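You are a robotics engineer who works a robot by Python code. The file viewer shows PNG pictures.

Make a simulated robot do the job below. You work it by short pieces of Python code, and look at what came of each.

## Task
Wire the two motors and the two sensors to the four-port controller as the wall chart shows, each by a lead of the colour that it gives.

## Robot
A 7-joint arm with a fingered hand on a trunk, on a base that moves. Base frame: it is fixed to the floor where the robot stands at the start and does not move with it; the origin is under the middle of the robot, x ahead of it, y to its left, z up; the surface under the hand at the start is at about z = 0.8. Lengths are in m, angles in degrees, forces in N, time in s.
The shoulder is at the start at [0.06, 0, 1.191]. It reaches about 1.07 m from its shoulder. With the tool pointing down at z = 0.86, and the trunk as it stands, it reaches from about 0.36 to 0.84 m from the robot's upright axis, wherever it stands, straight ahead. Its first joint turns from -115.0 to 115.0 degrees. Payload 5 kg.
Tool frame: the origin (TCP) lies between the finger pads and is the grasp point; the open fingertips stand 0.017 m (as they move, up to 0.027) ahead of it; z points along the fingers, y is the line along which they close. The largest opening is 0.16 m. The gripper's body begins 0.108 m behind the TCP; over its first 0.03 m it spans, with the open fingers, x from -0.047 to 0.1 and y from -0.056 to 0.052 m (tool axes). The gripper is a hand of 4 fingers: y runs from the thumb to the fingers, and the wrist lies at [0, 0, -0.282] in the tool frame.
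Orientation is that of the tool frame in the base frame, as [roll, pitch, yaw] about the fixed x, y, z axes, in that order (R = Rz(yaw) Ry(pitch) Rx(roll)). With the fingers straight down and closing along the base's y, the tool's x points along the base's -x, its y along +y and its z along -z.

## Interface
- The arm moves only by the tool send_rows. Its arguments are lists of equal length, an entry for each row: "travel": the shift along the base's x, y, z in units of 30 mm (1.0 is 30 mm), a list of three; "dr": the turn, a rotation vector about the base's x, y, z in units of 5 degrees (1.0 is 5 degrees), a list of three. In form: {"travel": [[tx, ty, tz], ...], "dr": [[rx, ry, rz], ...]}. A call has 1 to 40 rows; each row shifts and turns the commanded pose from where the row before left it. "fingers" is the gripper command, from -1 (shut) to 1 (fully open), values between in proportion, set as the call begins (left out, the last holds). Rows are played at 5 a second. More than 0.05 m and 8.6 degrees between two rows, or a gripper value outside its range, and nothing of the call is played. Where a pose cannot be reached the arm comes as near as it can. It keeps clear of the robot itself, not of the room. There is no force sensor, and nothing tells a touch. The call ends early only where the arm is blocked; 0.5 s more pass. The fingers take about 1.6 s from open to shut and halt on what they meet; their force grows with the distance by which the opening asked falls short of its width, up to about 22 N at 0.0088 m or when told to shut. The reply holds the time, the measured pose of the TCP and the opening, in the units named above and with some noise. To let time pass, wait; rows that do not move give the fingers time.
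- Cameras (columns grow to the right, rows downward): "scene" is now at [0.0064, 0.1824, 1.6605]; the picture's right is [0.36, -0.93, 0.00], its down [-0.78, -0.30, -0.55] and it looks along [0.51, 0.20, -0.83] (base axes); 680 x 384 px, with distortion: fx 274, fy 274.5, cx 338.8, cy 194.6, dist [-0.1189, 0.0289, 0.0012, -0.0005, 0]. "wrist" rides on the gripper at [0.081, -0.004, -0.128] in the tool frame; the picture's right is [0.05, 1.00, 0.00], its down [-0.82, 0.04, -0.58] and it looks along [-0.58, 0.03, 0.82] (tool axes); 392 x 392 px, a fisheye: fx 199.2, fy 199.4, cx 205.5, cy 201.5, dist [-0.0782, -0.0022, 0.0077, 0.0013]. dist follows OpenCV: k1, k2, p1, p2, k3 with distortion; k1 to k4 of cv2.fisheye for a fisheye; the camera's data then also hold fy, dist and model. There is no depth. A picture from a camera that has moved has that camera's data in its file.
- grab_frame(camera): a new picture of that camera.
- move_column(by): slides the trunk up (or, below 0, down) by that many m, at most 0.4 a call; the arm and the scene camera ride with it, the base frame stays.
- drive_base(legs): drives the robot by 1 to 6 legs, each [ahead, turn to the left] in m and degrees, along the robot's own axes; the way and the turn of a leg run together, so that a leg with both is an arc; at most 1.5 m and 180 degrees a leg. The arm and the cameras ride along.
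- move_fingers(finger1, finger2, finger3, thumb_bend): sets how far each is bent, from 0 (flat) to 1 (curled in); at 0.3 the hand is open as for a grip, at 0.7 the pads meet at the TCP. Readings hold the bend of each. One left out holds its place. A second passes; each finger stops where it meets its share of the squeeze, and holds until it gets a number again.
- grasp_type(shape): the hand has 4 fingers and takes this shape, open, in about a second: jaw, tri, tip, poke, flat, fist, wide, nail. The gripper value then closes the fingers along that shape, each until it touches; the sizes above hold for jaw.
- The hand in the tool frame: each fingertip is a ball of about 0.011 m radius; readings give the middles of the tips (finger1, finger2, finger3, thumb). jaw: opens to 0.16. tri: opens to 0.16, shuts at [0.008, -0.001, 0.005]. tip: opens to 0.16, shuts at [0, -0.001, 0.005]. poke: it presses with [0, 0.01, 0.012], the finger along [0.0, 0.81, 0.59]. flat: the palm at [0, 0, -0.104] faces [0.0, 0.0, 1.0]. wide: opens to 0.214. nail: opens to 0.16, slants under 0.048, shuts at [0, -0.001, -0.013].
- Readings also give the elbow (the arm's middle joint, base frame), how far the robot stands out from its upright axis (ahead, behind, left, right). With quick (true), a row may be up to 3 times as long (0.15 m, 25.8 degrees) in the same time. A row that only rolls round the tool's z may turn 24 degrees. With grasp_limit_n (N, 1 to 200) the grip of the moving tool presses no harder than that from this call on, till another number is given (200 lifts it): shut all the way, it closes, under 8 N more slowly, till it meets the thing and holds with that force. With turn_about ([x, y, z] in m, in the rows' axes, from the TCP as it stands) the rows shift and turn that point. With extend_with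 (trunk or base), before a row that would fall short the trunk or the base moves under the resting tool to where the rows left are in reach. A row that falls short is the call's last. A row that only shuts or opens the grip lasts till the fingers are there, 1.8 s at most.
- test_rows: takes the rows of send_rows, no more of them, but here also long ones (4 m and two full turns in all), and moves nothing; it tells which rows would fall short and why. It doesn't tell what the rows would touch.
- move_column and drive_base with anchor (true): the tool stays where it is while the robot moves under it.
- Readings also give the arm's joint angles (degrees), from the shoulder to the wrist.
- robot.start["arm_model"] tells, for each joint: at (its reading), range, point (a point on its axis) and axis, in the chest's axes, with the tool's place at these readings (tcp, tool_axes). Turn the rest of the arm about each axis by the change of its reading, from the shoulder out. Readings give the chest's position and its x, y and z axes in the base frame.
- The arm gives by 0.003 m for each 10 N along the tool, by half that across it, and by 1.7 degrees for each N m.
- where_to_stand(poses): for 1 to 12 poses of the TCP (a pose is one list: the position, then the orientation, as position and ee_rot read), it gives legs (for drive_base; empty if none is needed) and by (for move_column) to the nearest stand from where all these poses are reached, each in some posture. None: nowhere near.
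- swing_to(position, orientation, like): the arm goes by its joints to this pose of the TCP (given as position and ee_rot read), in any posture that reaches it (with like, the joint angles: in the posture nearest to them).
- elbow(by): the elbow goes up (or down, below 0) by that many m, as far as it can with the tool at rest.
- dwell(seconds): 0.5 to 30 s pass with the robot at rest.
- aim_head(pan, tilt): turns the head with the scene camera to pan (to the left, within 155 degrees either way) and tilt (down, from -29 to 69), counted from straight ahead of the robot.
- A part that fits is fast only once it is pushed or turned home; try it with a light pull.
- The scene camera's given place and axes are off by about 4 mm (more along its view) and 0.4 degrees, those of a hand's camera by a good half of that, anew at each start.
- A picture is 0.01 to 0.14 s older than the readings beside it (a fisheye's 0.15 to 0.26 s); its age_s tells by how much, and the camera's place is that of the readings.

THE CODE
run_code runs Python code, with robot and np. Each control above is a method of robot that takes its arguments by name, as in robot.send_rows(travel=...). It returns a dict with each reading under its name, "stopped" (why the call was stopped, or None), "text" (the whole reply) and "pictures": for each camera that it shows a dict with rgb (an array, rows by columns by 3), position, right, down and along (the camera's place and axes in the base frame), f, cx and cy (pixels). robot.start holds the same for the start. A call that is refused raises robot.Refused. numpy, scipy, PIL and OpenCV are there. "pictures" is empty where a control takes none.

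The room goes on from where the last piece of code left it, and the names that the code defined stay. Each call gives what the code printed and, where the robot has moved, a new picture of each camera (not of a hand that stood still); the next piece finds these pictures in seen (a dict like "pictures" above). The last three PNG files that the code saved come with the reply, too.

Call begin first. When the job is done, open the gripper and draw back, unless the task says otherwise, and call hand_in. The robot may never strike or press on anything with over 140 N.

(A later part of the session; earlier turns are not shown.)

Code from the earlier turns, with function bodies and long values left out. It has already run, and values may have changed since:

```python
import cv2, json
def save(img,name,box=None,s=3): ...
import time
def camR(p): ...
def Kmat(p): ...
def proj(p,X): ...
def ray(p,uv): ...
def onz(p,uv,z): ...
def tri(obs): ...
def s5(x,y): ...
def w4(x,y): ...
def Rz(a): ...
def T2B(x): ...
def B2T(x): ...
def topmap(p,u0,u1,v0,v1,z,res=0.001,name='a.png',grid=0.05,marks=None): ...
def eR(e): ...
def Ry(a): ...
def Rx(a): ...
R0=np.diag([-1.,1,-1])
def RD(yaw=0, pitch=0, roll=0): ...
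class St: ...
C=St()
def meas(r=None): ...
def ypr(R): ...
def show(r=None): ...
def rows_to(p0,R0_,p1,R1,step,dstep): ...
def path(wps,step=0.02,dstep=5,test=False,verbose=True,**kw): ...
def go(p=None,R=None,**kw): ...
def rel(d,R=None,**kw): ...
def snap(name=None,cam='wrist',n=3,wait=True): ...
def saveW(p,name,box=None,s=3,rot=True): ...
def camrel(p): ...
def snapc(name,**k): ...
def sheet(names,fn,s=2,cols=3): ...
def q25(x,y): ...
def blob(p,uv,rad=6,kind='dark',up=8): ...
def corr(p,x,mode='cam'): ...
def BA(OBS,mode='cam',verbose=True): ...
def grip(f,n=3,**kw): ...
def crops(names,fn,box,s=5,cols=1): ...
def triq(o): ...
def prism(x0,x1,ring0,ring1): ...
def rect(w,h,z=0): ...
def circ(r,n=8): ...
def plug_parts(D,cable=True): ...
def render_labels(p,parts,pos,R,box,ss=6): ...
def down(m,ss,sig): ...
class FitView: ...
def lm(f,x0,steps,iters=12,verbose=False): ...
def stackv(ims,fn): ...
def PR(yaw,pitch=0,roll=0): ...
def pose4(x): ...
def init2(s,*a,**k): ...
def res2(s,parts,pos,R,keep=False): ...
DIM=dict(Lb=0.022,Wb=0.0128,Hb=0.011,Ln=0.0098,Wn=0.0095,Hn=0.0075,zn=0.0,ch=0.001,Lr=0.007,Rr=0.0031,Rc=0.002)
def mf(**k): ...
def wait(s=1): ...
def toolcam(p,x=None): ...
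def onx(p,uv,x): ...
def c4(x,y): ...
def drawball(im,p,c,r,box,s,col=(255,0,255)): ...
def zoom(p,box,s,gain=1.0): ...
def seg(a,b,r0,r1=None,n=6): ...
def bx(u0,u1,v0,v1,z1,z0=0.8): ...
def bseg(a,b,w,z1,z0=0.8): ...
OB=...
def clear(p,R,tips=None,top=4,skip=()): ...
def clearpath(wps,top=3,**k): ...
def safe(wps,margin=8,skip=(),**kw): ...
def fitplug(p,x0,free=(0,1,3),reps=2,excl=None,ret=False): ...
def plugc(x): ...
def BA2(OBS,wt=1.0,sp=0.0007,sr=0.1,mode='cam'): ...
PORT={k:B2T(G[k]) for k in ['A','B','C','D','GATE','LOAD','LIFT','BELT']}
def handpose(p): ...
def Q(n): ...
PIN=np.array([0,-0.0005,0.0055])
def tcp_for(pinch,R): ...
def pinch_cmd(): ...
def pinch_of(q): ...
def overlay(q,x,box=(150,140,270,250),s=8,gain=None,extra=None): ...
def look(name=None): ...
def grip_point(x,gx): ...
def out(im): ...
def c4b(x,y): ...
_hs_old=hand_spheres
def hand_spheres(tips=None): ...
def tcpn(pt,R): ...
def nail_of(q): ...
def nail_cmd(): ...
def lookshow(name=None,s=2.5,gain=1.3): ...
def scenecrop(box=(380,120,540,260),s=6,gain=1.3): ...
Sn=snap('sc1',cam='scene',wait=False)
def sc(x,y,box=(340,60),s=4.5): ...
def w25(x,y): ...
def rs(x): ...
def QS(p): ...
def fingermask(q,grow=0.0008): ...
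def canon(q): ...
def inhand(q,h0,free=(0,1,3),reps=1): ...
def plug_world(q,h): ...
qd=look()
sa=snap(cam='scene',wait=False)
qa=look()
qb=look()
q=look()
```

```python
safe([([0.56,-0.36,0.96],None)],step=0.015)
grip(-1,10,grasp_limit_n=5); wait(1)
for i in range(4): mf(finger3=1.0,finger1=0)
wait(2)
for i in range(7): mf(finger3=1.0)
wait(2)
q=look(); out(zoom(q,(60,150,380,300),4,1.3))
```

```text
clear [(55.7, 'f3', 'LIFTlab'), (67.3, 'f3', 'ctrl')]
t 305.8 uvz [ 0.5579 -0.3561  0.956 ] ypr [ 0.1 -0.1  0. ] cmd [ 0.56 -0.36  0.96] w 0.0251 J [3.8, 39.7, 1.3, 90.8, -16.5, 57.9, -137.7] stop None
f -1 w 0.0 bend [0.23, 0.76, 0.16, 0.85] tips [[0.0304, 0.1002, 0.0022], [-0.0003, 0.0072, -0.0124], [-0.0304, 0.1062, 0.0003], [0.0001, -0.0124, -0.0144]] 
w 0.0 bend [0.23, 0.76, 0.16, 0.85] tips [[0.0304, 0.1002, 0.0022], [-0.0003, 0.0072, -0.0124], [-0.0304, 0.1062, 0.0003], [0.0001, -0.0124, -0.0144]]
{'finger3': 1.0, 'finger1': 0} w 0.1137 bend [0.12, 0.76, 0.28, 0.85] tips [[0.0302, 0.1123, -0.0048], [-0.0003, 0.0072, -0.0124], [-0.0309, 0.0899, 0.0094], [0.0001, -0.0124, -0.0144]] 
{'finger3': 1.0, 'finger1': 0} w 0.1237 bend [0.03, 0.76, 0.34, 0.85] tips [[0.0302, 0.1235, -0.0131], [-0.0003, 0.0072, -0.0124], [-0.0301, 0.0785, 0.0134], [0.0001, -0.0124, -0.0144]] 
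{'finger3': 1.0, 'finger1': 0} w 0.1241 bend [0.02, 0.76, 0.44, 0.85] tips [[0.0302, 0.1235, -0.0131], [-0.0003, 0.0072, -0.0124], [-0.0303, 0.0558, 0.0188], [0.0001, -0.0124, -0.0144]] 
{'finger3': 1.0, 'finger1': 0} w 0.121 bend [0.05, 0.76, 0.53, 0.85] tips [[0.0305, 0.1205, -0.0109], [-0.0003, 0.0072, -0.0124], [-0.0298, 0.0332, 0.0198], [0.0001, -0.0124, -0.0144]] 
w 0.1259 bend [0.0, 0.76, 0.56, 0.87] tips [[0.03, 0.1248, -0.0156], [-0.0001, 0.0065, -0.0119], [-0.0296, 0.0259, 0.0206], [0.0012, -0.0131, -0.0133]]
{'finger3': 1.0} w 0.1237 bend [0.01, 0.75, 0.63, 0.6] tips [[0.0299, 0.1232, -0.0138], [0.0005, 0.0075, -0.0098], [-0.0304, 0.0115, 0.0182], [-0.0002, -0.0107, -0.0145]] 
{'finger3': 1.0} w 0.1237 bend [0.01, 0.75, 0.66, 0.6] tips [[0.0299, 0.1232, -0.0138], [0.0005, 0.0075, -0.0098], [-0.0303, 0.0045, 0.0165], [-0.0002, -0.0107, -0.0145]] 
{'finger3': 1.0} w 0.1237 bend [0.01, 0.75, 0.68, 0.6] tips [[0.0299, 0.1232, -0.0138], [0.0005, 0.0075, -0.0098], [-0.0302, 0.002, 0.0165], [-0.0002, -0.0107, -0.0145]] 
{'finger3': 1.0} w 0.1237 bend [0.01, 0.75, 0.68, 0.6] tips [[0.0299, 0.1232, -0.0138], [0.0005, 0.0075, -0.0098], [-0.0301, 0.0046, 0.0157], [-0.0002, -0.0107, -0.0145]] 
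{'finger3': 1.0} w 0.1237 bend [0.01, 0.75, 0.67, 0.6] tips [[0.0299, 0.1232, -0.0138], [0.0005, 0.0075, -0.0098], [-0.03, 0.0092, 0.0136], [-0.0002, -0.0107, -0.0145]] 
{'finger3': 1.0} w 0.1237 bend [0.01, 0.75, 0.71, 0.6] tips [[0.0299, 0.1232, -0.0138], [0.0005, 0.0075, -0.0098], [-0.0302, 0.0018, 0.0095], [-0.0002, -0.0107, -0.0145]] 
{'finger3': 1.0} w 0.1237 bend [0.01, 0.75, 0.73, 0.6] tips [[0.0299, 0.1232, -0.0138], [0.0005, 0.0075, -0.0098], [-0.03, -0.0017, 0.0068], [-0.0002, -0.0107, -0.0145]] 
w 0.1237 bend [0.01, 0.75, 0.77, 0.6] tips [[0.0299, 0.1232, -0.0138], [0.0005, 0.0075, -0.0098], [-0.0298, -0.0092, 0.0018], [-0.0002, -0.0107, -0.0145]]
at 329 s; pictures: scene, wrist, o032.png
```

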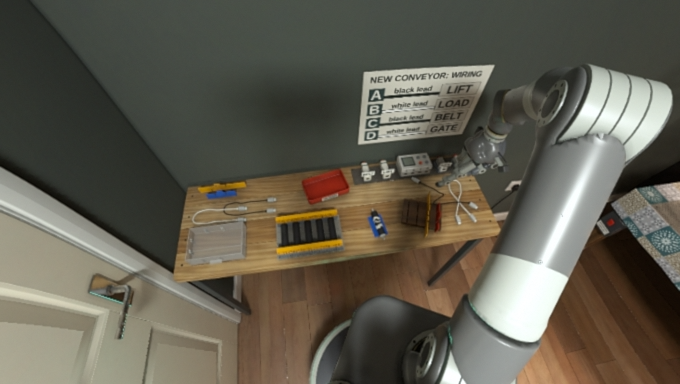

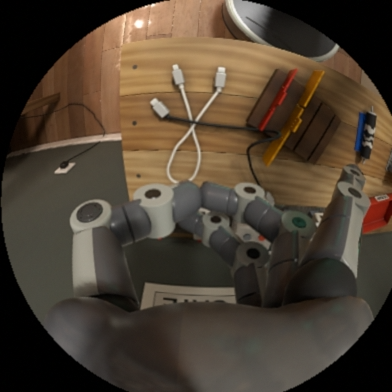

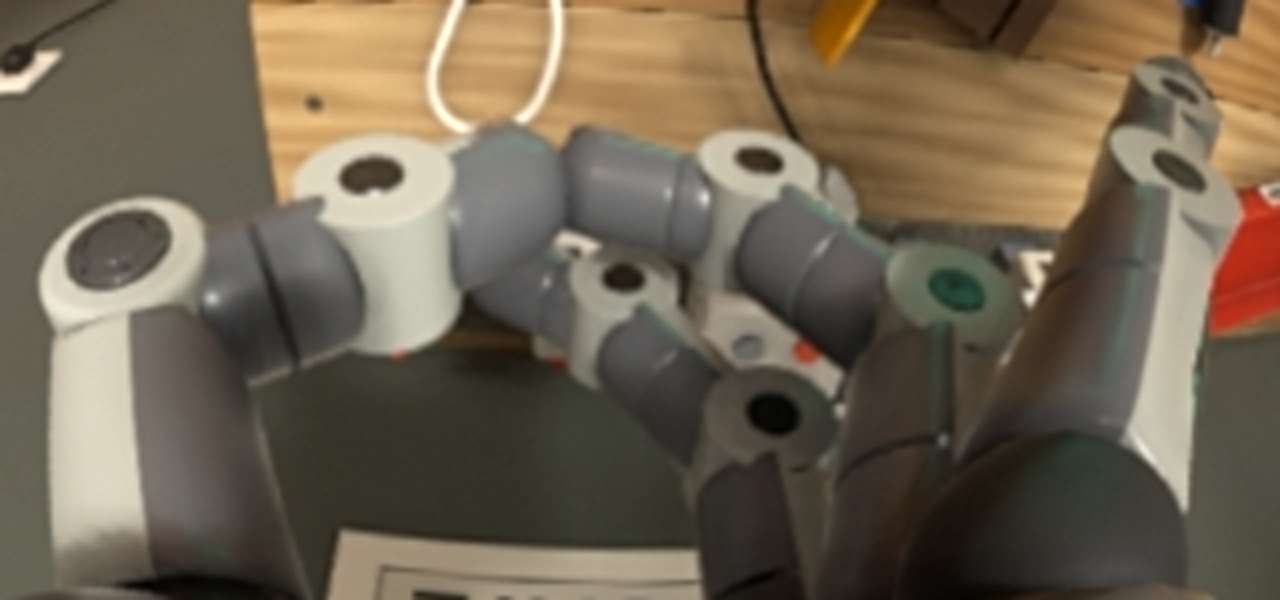

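```python
C.last=robot.grasp_type(shape='nail'); wait(2); grip(-0.70,8); wait(1)
def hand_spheres(tips=None):
    t=np.array(tips if tips is not None else C.last['fingertips']); H=_hs_old(t); f=t[1]; th=t[3]
    if f[2]<-0.006:
        H['f2tip']=[(f,0.010),(f+[0,-0.0065,0.0135],0.001)]
        H['f2']=seg(f,f+[0,0.024,-0.009],0.0105,0.0105,4)[1:]+seg(f+[0,0.024,-0.009],[0,0.043+f[1],-0.056],0.011,0.014)+seg([0,0.043+f[1],-0.056],[0,0.045,-0.105],0.014)
    else: H['f2tip'].append((f+[0,0,0.014],0.001))
    if th[2]<-0.006:
        H['thtip']=[(th,0.012),(th+[0,0.008,0.0155],0.001)]
        H['th']=seg(th,th+[0,-0.023,-0.008],0.0125,0.0125,4)[1:]+seg(th+[0,-0.023,-0.008],[0,th[1]-0.042,-0.057],0.013,0.017)+seg([0,th[1]-0.042,-0.057],[0,-0.045,-0.11],0.017)
    else: H['thtip'].append((th+[0,-0.004,0.015],0.001))
    for i,nm in((0,'f1'),(2,'f3')):
        if t[i][1]>0.06:
            x=t[i][0]; d=t[i]-np.array([x,0.045,-0.105]); mid=np.array([x,0.045,-0.105])+d*0.45+[0,0.008,-0.003]
            H[nm]=seg(t[i],mid,0.010,0.013,9)+seg(mid,[x,0.045,-0.105],0.013,0.015,5)
    return H
T_NOPEN=[[0.03,0.125,-0.015],[0,0.023,-0.0115],[-0.03,0.125,-0.015],[0,-0.026,-0.014]]
T_NHOLD=[[0.03,0.101,0.002],[0,0.012,-0.0115],[-0.03,0.101,0.002],[0,-0.017,-0.0135]]
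T_REL=[[0.03,0.103,0.001],[0,0.0115,0.006],[-0.03,0.103,0.001],[0,-0.0135,0.004]]
T_RELO=[[0.03,0.125,-0.015],[0,0.018,0.006],[-0.03,0.125,-0.015],[0,-0.020,0.004]]
def pickclear(u,v,yaw,z=0.807):
    R=RD(yaw,0); p=np.array([u,v,z])
    return min(clear(p,R,T,top=1,skip=('table','plate'))[0] for T in(T_NOPEN,T_NHOLD))
print('BELT nail',clear(PORT['BELT']+[-0.014,0.002,0],RD(0,0),T_NHOLD,top=6))
for k in PORT:
    R=RD(0,20,20); p=PORT[k]+[-0.029,0,0]-R@PIN
    print(k,clear(p,R,T_REL,top=2),clear(p,R,T_RELO,top=1))
im=topmap(QS(Sn),0.40,0.78,-0.5,0.45,0.8,0.0005,None)
t0=time.time()
for u in np.arange(0.42,0.67,0.03):
    for v in np.arange(-0.46,0.12,0.03):
        if min(np.linalg.norm(np.maximum(np.abs((np.array([u,v,0.805])-c)@Rz(y))-h,0)) for k,(c,h,y) in OB.items() if k not in('table',))<0.012: continue
        c=(int((0.45-v)/0.0005),int((0.78-u)/0.0005))
        for yaw in range(-270,90,20):
            if pickclear(u,v,yaw)[0]>3:
                cv2.line(im,c,(int(c[0]-26*np.sin(np.radians(yaw))),int(c[1]-26*np.cos(np.radians(yaw)))),(0,255,0),2)
print(time.time()-t0); out(im[:,600:])
```

```text
w 0.1602 bend [0.02, 0.3, 0.01, 0.3] tips [[0.0299, 0.1232, -0.0138], [-0.0006, 0.0915, 0.0069], [-0.03, 0.1247, -0.0146], [-0.0001, -0.0935, 0.0042]]
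f -0.7 w 0.0243 bend [0.03, 0.7, 0.01, 0.54] tips [[0.0299, 0.1221, -0.0119], [-0.0001, 0.0219, -0.0125], [-0.03, 0.1247, -0.0146], [0.0005, -0.0247, -0.0143]] 
w 0.0243 bend [0.03, 0.7, 0.01, 0.54] tips [[0.0299, 0.1221, -0.0119], [-0.0001, 0.0219, -0.0125], [-0.03, 0.1247, -0.0146], [0.0005, -0.0247, -0.0143]]
BELT nail [(-5.9, 'f3', 'tray'), (-0.9, 'f1', 'tray'), (0.8, 'th', 'LIFTlab'), (1.9, 'thtip', 'BELT'), (2.4, 'th', 'BELTlab'), (2.9, 'thtip', 'BELTlab')]
A [(3.6, 'f3', 'LIFTlab'), (16.9, 'thtip', 'ctrl')] [(15.1, 'thtip', 'table')]
B [(3.7, 'f3', 'LIFTlab'), (17.0, 'thtip', 'ctrl')] [(15.1, 'thtip', 'table')]
C [(8.6, 'f3', 'LIFTlab'), (13.2, 'f3', 'ctrl')] [(15.1, 'thtip', 'table')]
D [(5.3, 'f3', 'ctrl'), (17.4, 'thtip', 'table')] [(15.1, 'thtip', 'table')]
GATE [(5.4, 'f3', 'ctrl'), (17.2, 'thtip', 'GATE')] [(15.1, 'thtip', 'table')]
LOAD [(3.6, 'f3', 'GATElab'), (16.9, 'thtip', 'LOAD')] [(15.1, 'thtip', 'table')]
LIFT [(3.5, 'f3', 'BELTlab'), (17.3, 'thtip', 'LIFT')] [(15.1, 'thtip', 'table')]
BELT [(17.4, 'thtip', 'BELT'), (17.4, 'thtip', 'table')] [(15.1, 'thtip', 'table')]
47.490304470062256
at 337 s; pictures: scene, wrist, o033.png
```

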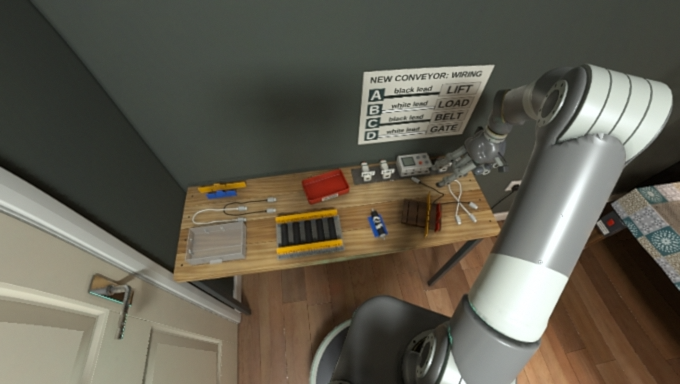

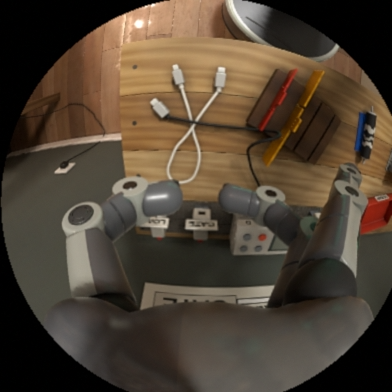

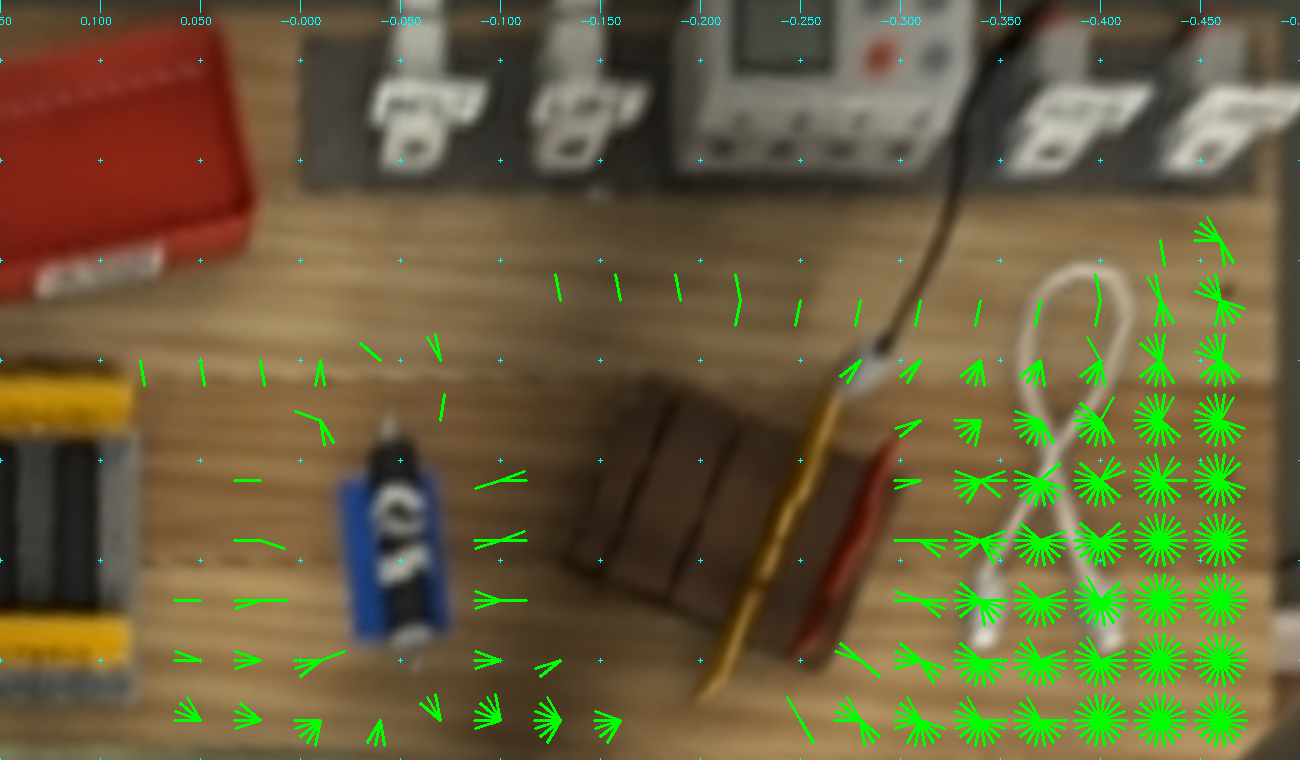

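```python
def hover(x,gx=-0.011,h=0.828,via=0.90,margin=4):
    R=RD(x[3],0); g=grip_point(x,gx); g[2]=h; w=[]
    cur=B2T(C.p)
    if via: 
        if cur[2]<via: w.append(([cur[0],cur[1],via],None,0.01))
        w.append(([g[0],g[1],via],R))
    w.append((tcpn(g,R),R,0.008))
    safe(w,margin=margin)
    q=look(); x2,rms,fv=fitplug(q,x,excl=fingermask(q)); print('plug',x2,'rms',rms); return q,x2
def descend(q,x,gx,z):
    off=nail_of(q)-nail_cmd(); R=RD(x[3],0); g=grip_point(x,gx)
    g[2]=z+0.008; go(tcpn(g-off,R),R,step=0.005,verbose=False); q=look()
    x2,rms,fv=fitplug(q,x,excl=fingermask(q),reps=1)
    off=nail_of(q)-nail_cmd(); g=grip_point(x2,gx); g[2]=z
    go(tcpn(g-off,R),R,step=0.003,verbose=False); q=look()
    x3,rms,fv=fitplug(q,x2,excl=fingermask(q),reps=1)
    t,Rh=q['hand']; loc=(Rh@R0.T).T@(x3[:3]-t)
    print('nail at',nail_of(q),'want',g,'plug',x3[:4],'in hand',loc*1000,'hand ypr',ypr(Rh)); return q,x3,loc
q,x=hover([0.5104,-0.4254,0.8056,-140])
out(overlay(q,x,(140,120,270,230),7))
q,x,loc=descend(q,x,-0.012,0.8072)
out(overlay(q,x,(140,130,270,240),7))
```

```text
clear [(25.8, 'thtip', 'table'), (26.0, 'f2tip', 'table')]
t 345.1 uvz [ 0.5182 -0.4135  0.8251] ypr [-139.6    0.1    0. ] cmd [ 0.5191 -0.4187  0.828 ] w 0.0243 J [-10.5, 57.0, -28.5, 89.4, 22.6, 50.1, -27.1] stop None
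plug [   0.5114   -0.4239    0.8056 -140.3538    0.        0.    ] rms 15.894806207455977
nail at [ 0.5196 -0.4181  0.8078] want [ 0.5209 -0.4166  0.8072] plug [   0.5114   -0.4255    0.8056 -139.883 ] in hand [11.0159 -0.0511 -2.2169] hand ypr [-140.1481    0.1568   -0.0423]
at 348 s; pictures: scene, wrist, o034.png, o035.png
```

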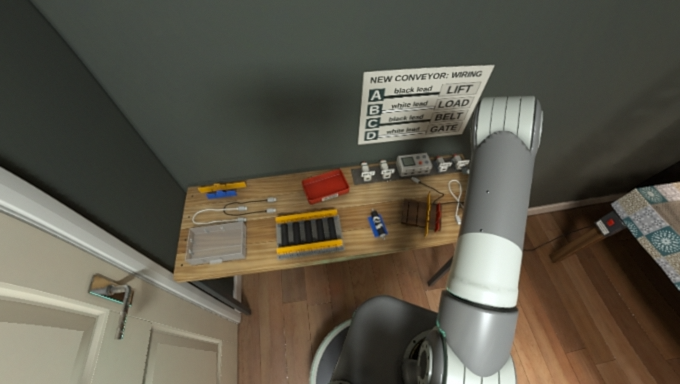

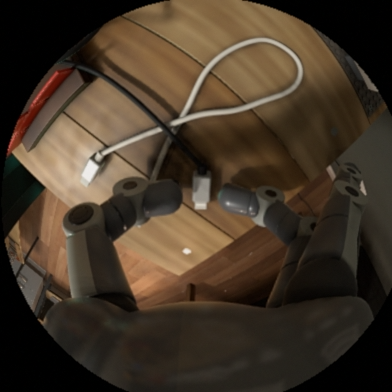

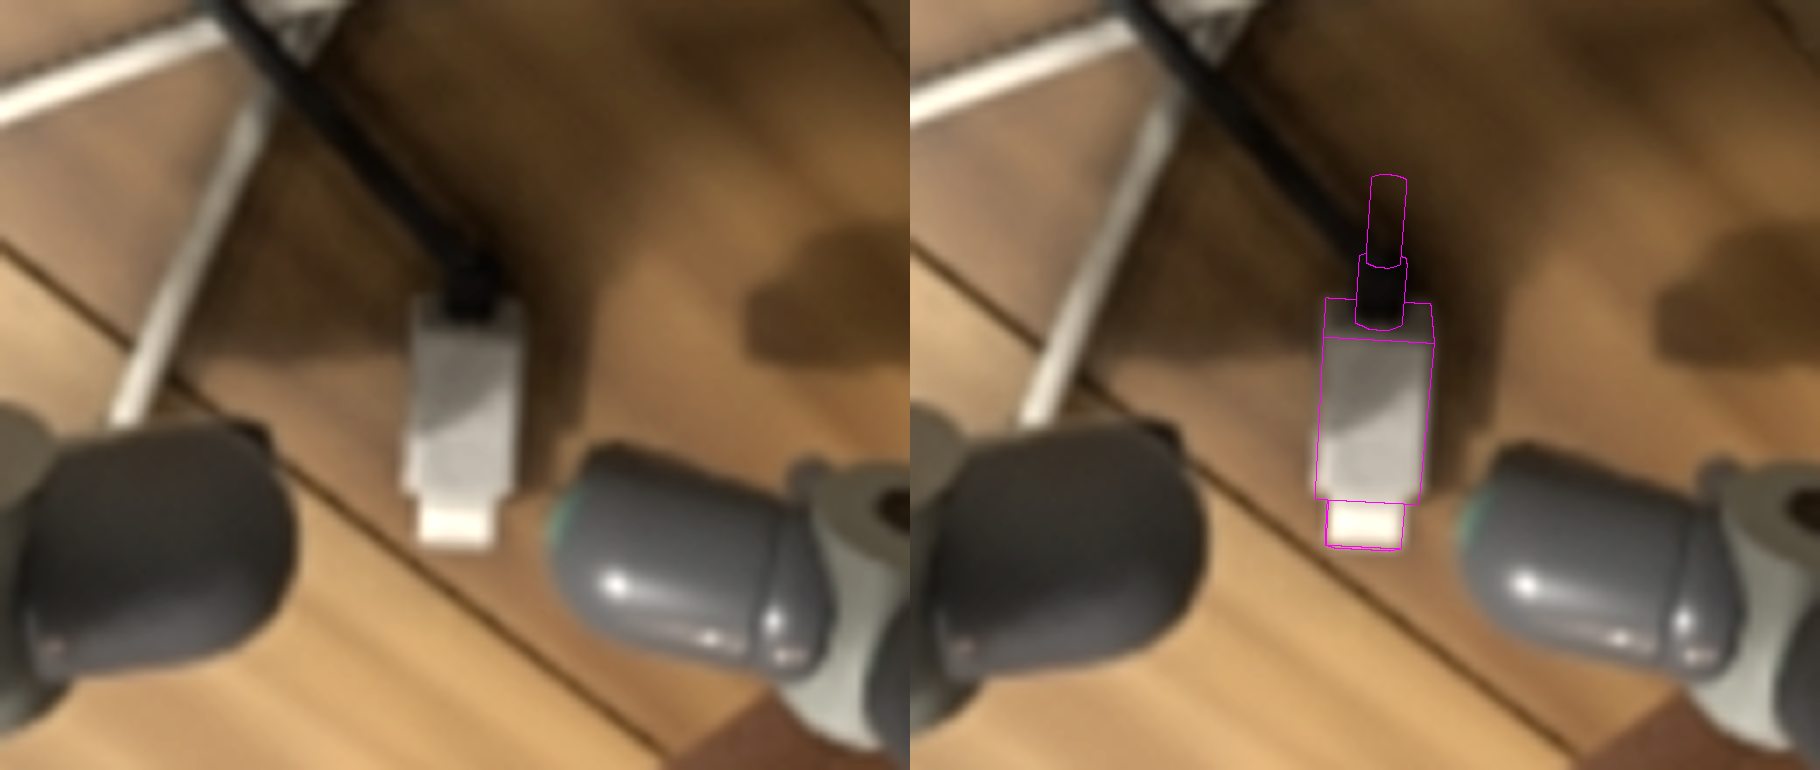

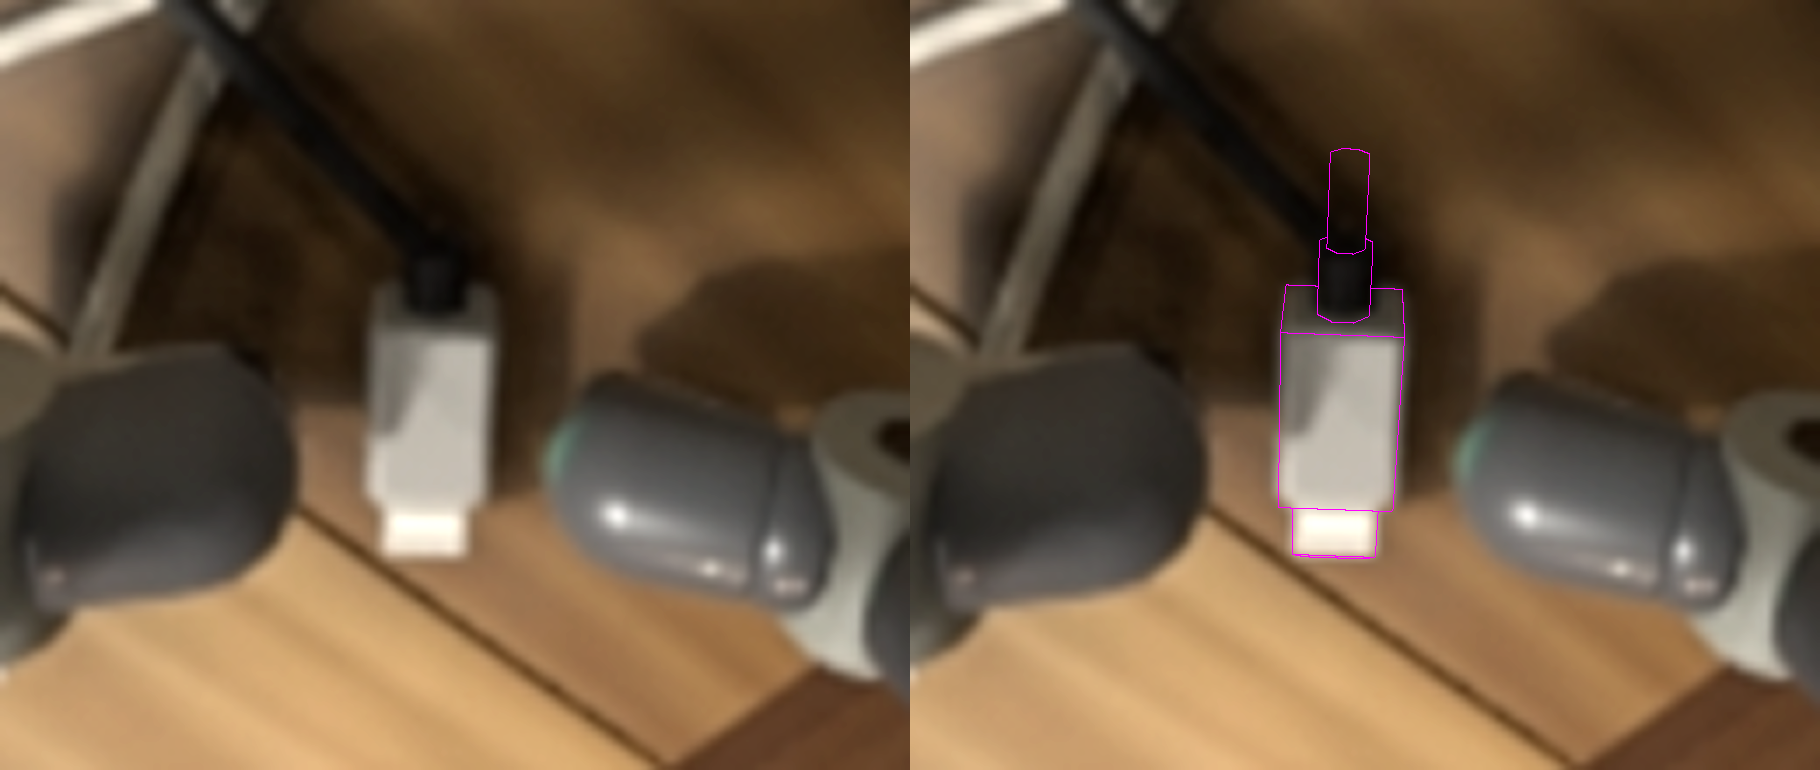

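```python
def close_lift(loc,lim=5,lift=0.03):
    q0=look(); grip(-1,6,grasp_limit_n=lim); q1=look(); print('after close',nail_of(q1),ypr(q1['hand'][1]),C.last['grip_width'])
    rel([0,0,lift],step=0.005); q2=look(); print(C.last['fingertips'],C.last['grip_width'])
    h0=np.r_[loc[0],-0.002,0.8056-q1['hand'][0][2],0,0,0]
    for k in (q1,q2):
        h,rms,fv=inhand(k,h0,reps=2); print('in hand',np.round(h*[1e3,1e3,1e3,1,1,1],1),round(rms,1))
    out(np.hstack([zoom(k,(160,145,245,230),7,1.5) for k in(q0,q1,q2)]))
    return h,q1,q2
HH,q1,q2=close_lift(loc)
```

```text
f -1 w 0.0046 bend [0.19, 0.74, 0.21, 0.59] tips [[0.0298, 0.1042, 0.0001], [-0.0006, 0.0112, -0.012], [-0.0297, 0.101, 0.0023], [-0.0005, -0.0167, -0.0139]] 
after close [ 0.5202 -0.4175  0.8082] [-140.3443   -0.0462    0.4934] 0.0046
t 353.4 uvz [ 0.5205 -0.4171  0.8393] ypr [-140.2    0.1    0. ] cmd [ 0.5208 -0.4217  0.8396] w 0.0046 J [-10.5, 55.9, -28.9, 89.0, 21.2, 51.6, -26.5] stop None
[[0.0305, 0.1003, 0.0013], [-0.0006, 0.0112, -0.012], [-0.0297, 0.101, 0.0023], [-0.0005, -0.0167, -0.0139]] 0.0046
in hand [10.3 -3.1 -2.6 -0.1  0.   0. ] 12.6
in hand [10.2 -2.8 -2.6 -0.7  0.   0. ] 16.4
at 354 s; pictures: scene, wrist, o036.png
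```

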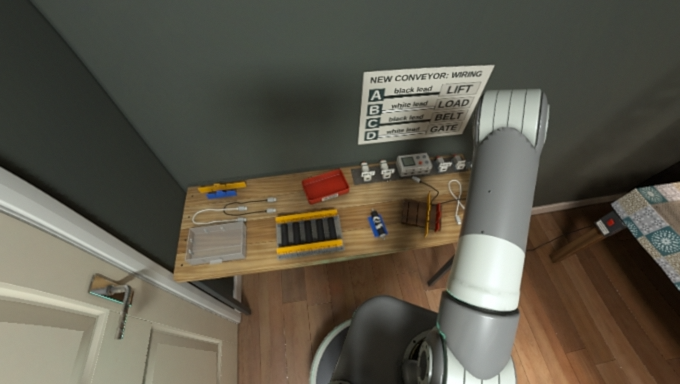

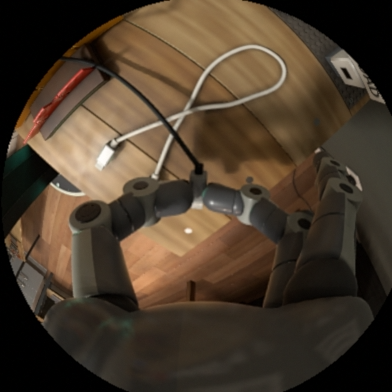

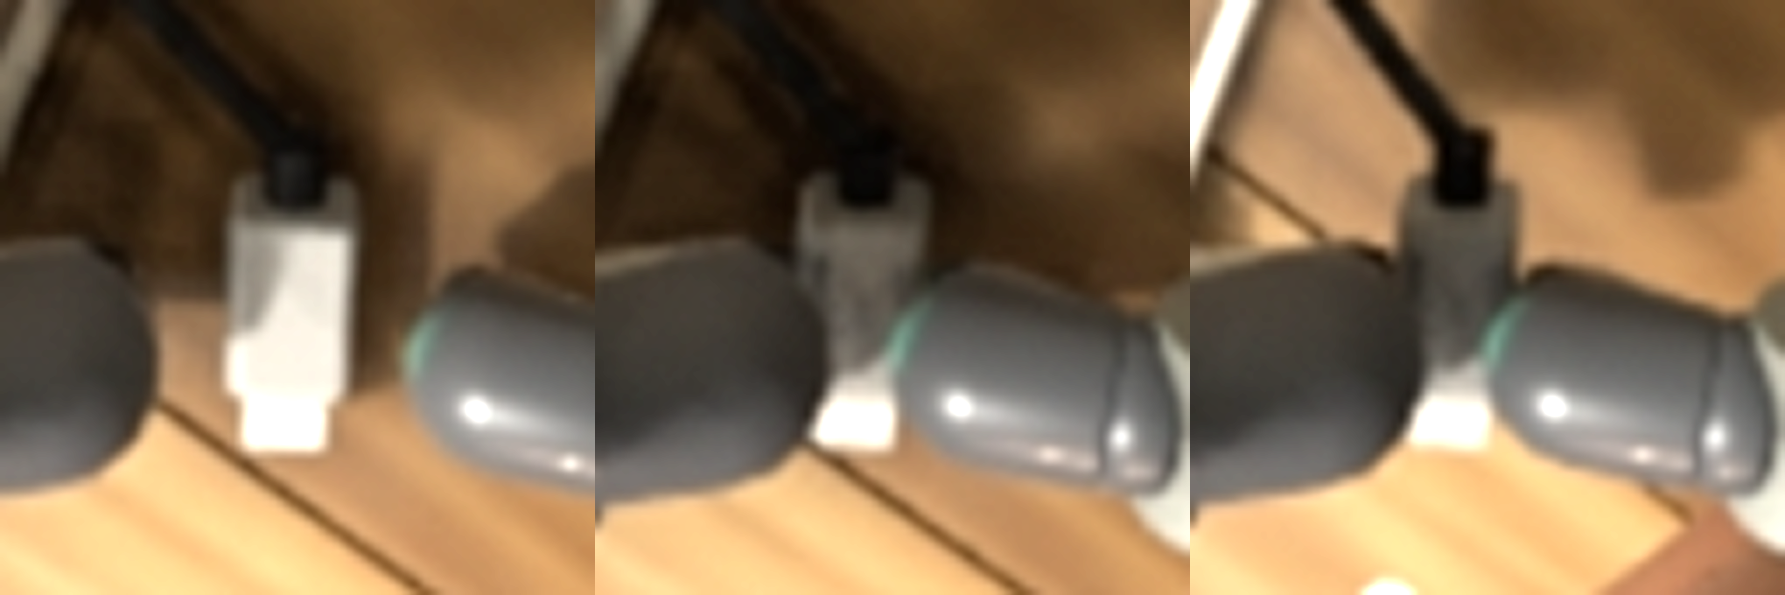

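```python
safe([([0.53,-0.40,0.93],None),([0.56,-0.30,1.0],RD(-80,0)),([0.58,-0.15,1.0],RD(-20,0))],step=0.008,dstep=3)
qa=look(); sa=snap(cam='scene',wait=False)
safe([([0.62,-0.046,0.93],RD(0,0))],step=0.008,dstep=3)
qb=look(); sb=snap(cam='scene',wait=False)
out(np.hstack([zoom(k,(0,0,392,280),2.4,1.2) for k in (qa,qb)])); out(np.hstack([zoom(k,(330,110,500,250),5.5,1.3) for k in (sa,sb)]))
```

```text
clear [(38.3, 'f1', 'table'), (46.6, 'f3', 'table')]
t 365.3 uvz [ 0.5807 -0.146   0.9965] ypr [-19.9  -0.    0.1] cmd [ 0.58 -0.15  1.  ] w 0.0038 J [-22.2, 28.9, -5.8, 102.9, -11.3, 56.4, -100.4] stop None
clear [(71.0, 'f1', 'conv'), (81.1, 'thtip', 'BELTlab')]
t 369.9 uvz [ 0.6212 -0.041   0.9268] ypr [ 0.3 -0.  -0.1] cmd [ 0.62  -0.046  0.93 ] w 0.0038 J [-29.3, 38.6, -0.6, 98.4, -12.8, 50.2, -104.8] stop None
at 370 s; pictures: scene, wrist, o037.png, o038.png
```

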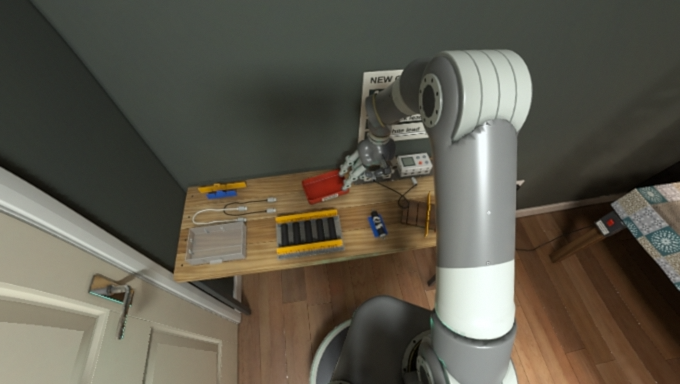

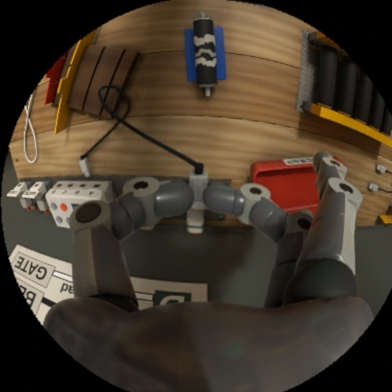

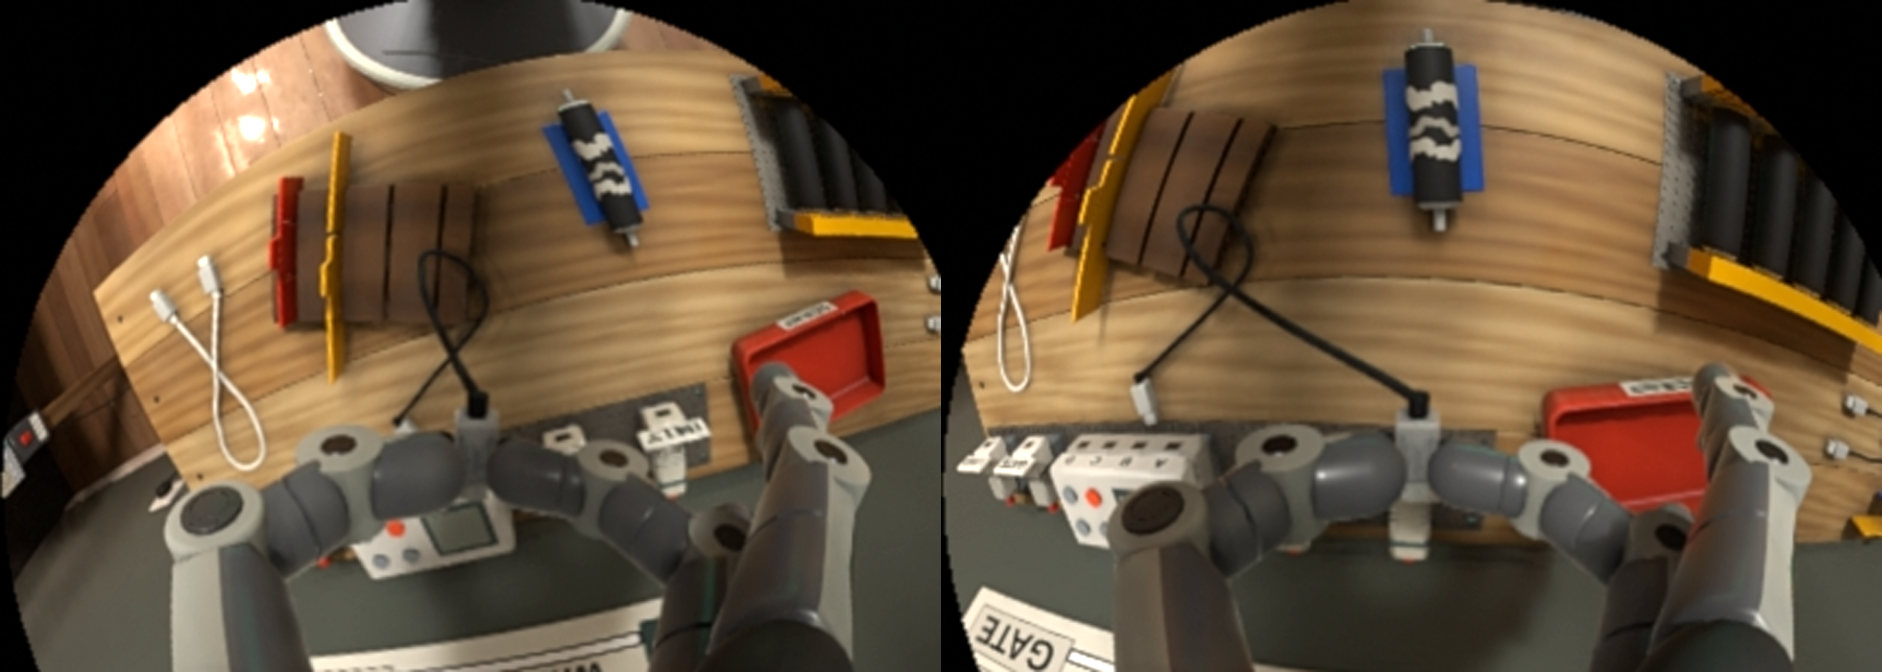

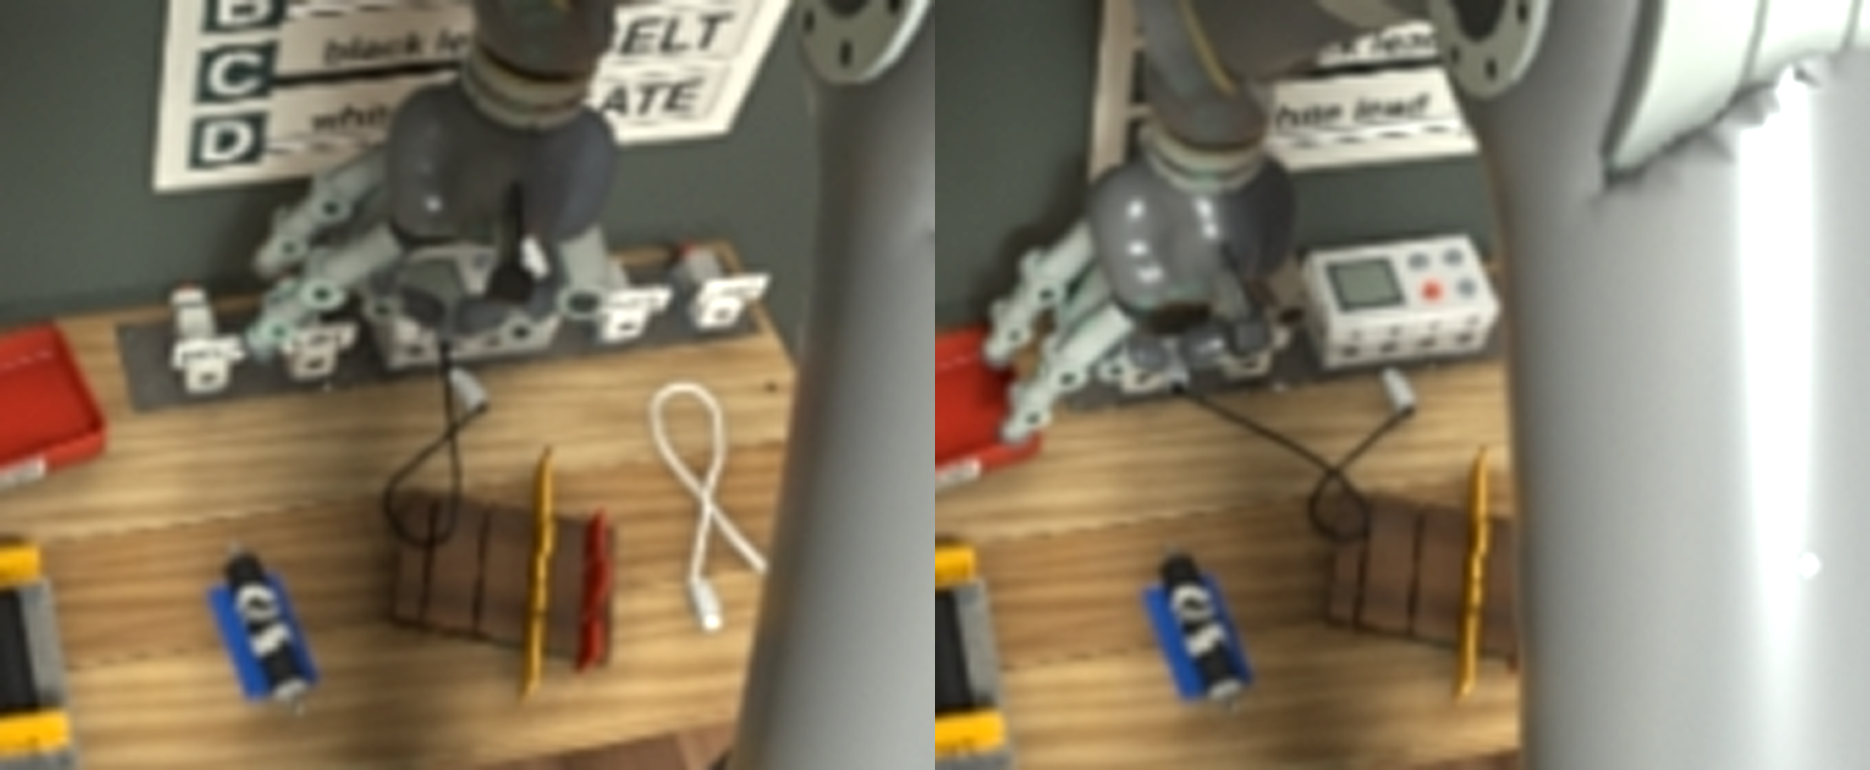

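```python
out(np.hstack([topmap(k,0.59,0.78,-0.02,0.16,0.829,0.0003,None,grid=0.02) for k in (qa,qb,Q('s1'))]))
def hand_for_plug(xp,h):
    # hand pose (table frame) that puts the plug (in-hand pose h) at world pose xp
    M=PR(*xp[3:6])@PR(*h[3:6]).T
    return np.array(xp[:3])-M@h[:3], M@R0
def port_pose(k,s): return np.r_[PORT[k]+[s-DIM['Ln'],0,0],-0.3,0,0]
def port_poly(k,w=0.0102,hh=0.0074):
    c=PORT[k]; return np.array([c+[0,a*w/2,b*hh/2] for a,b in((1,1),(1,-1),(-1,-1),(-1,1))])
xp=port_pose('BELT',-0.018); xp[2]+=0.022
p,R=hand_for_plug(xp,HH); safe([(p,R)],step=0.006,margin=3)
q=look(); h,rms,fv=inhand(q,HH); print(h*[1e3,1e3,1e3,1,1,1],rms, plug_world(q,h))
out(overlay(q,plug_world(q,h),(160,150,250,240),10,extra=[port_poly('BELT')]))
```

```text
clear [(18.6, 'f3', 'tray'), (25.6, 'th', 'BELTlab')]
t 373.4 uvz [ 0.6425 -0.041   0.858 ] ypr [ 0.7 -0.2 -0.1] cmd [ 0.6418 -0.043   0.8607] w 0.0038 J [-29.0, 47.9, 0.2, 93.3, -12.3, 45.3, -103.0] stop None
[10.4874 -3.0029 -2.6373 -0.8856  0.      0.    ] 13.018395132549111 [ 0.6527 -0.0431  0.856  -0.1975 -0.1114 -0.1091]
at 374 s; pictures: scene, wrist, o039.png, o040.png
```

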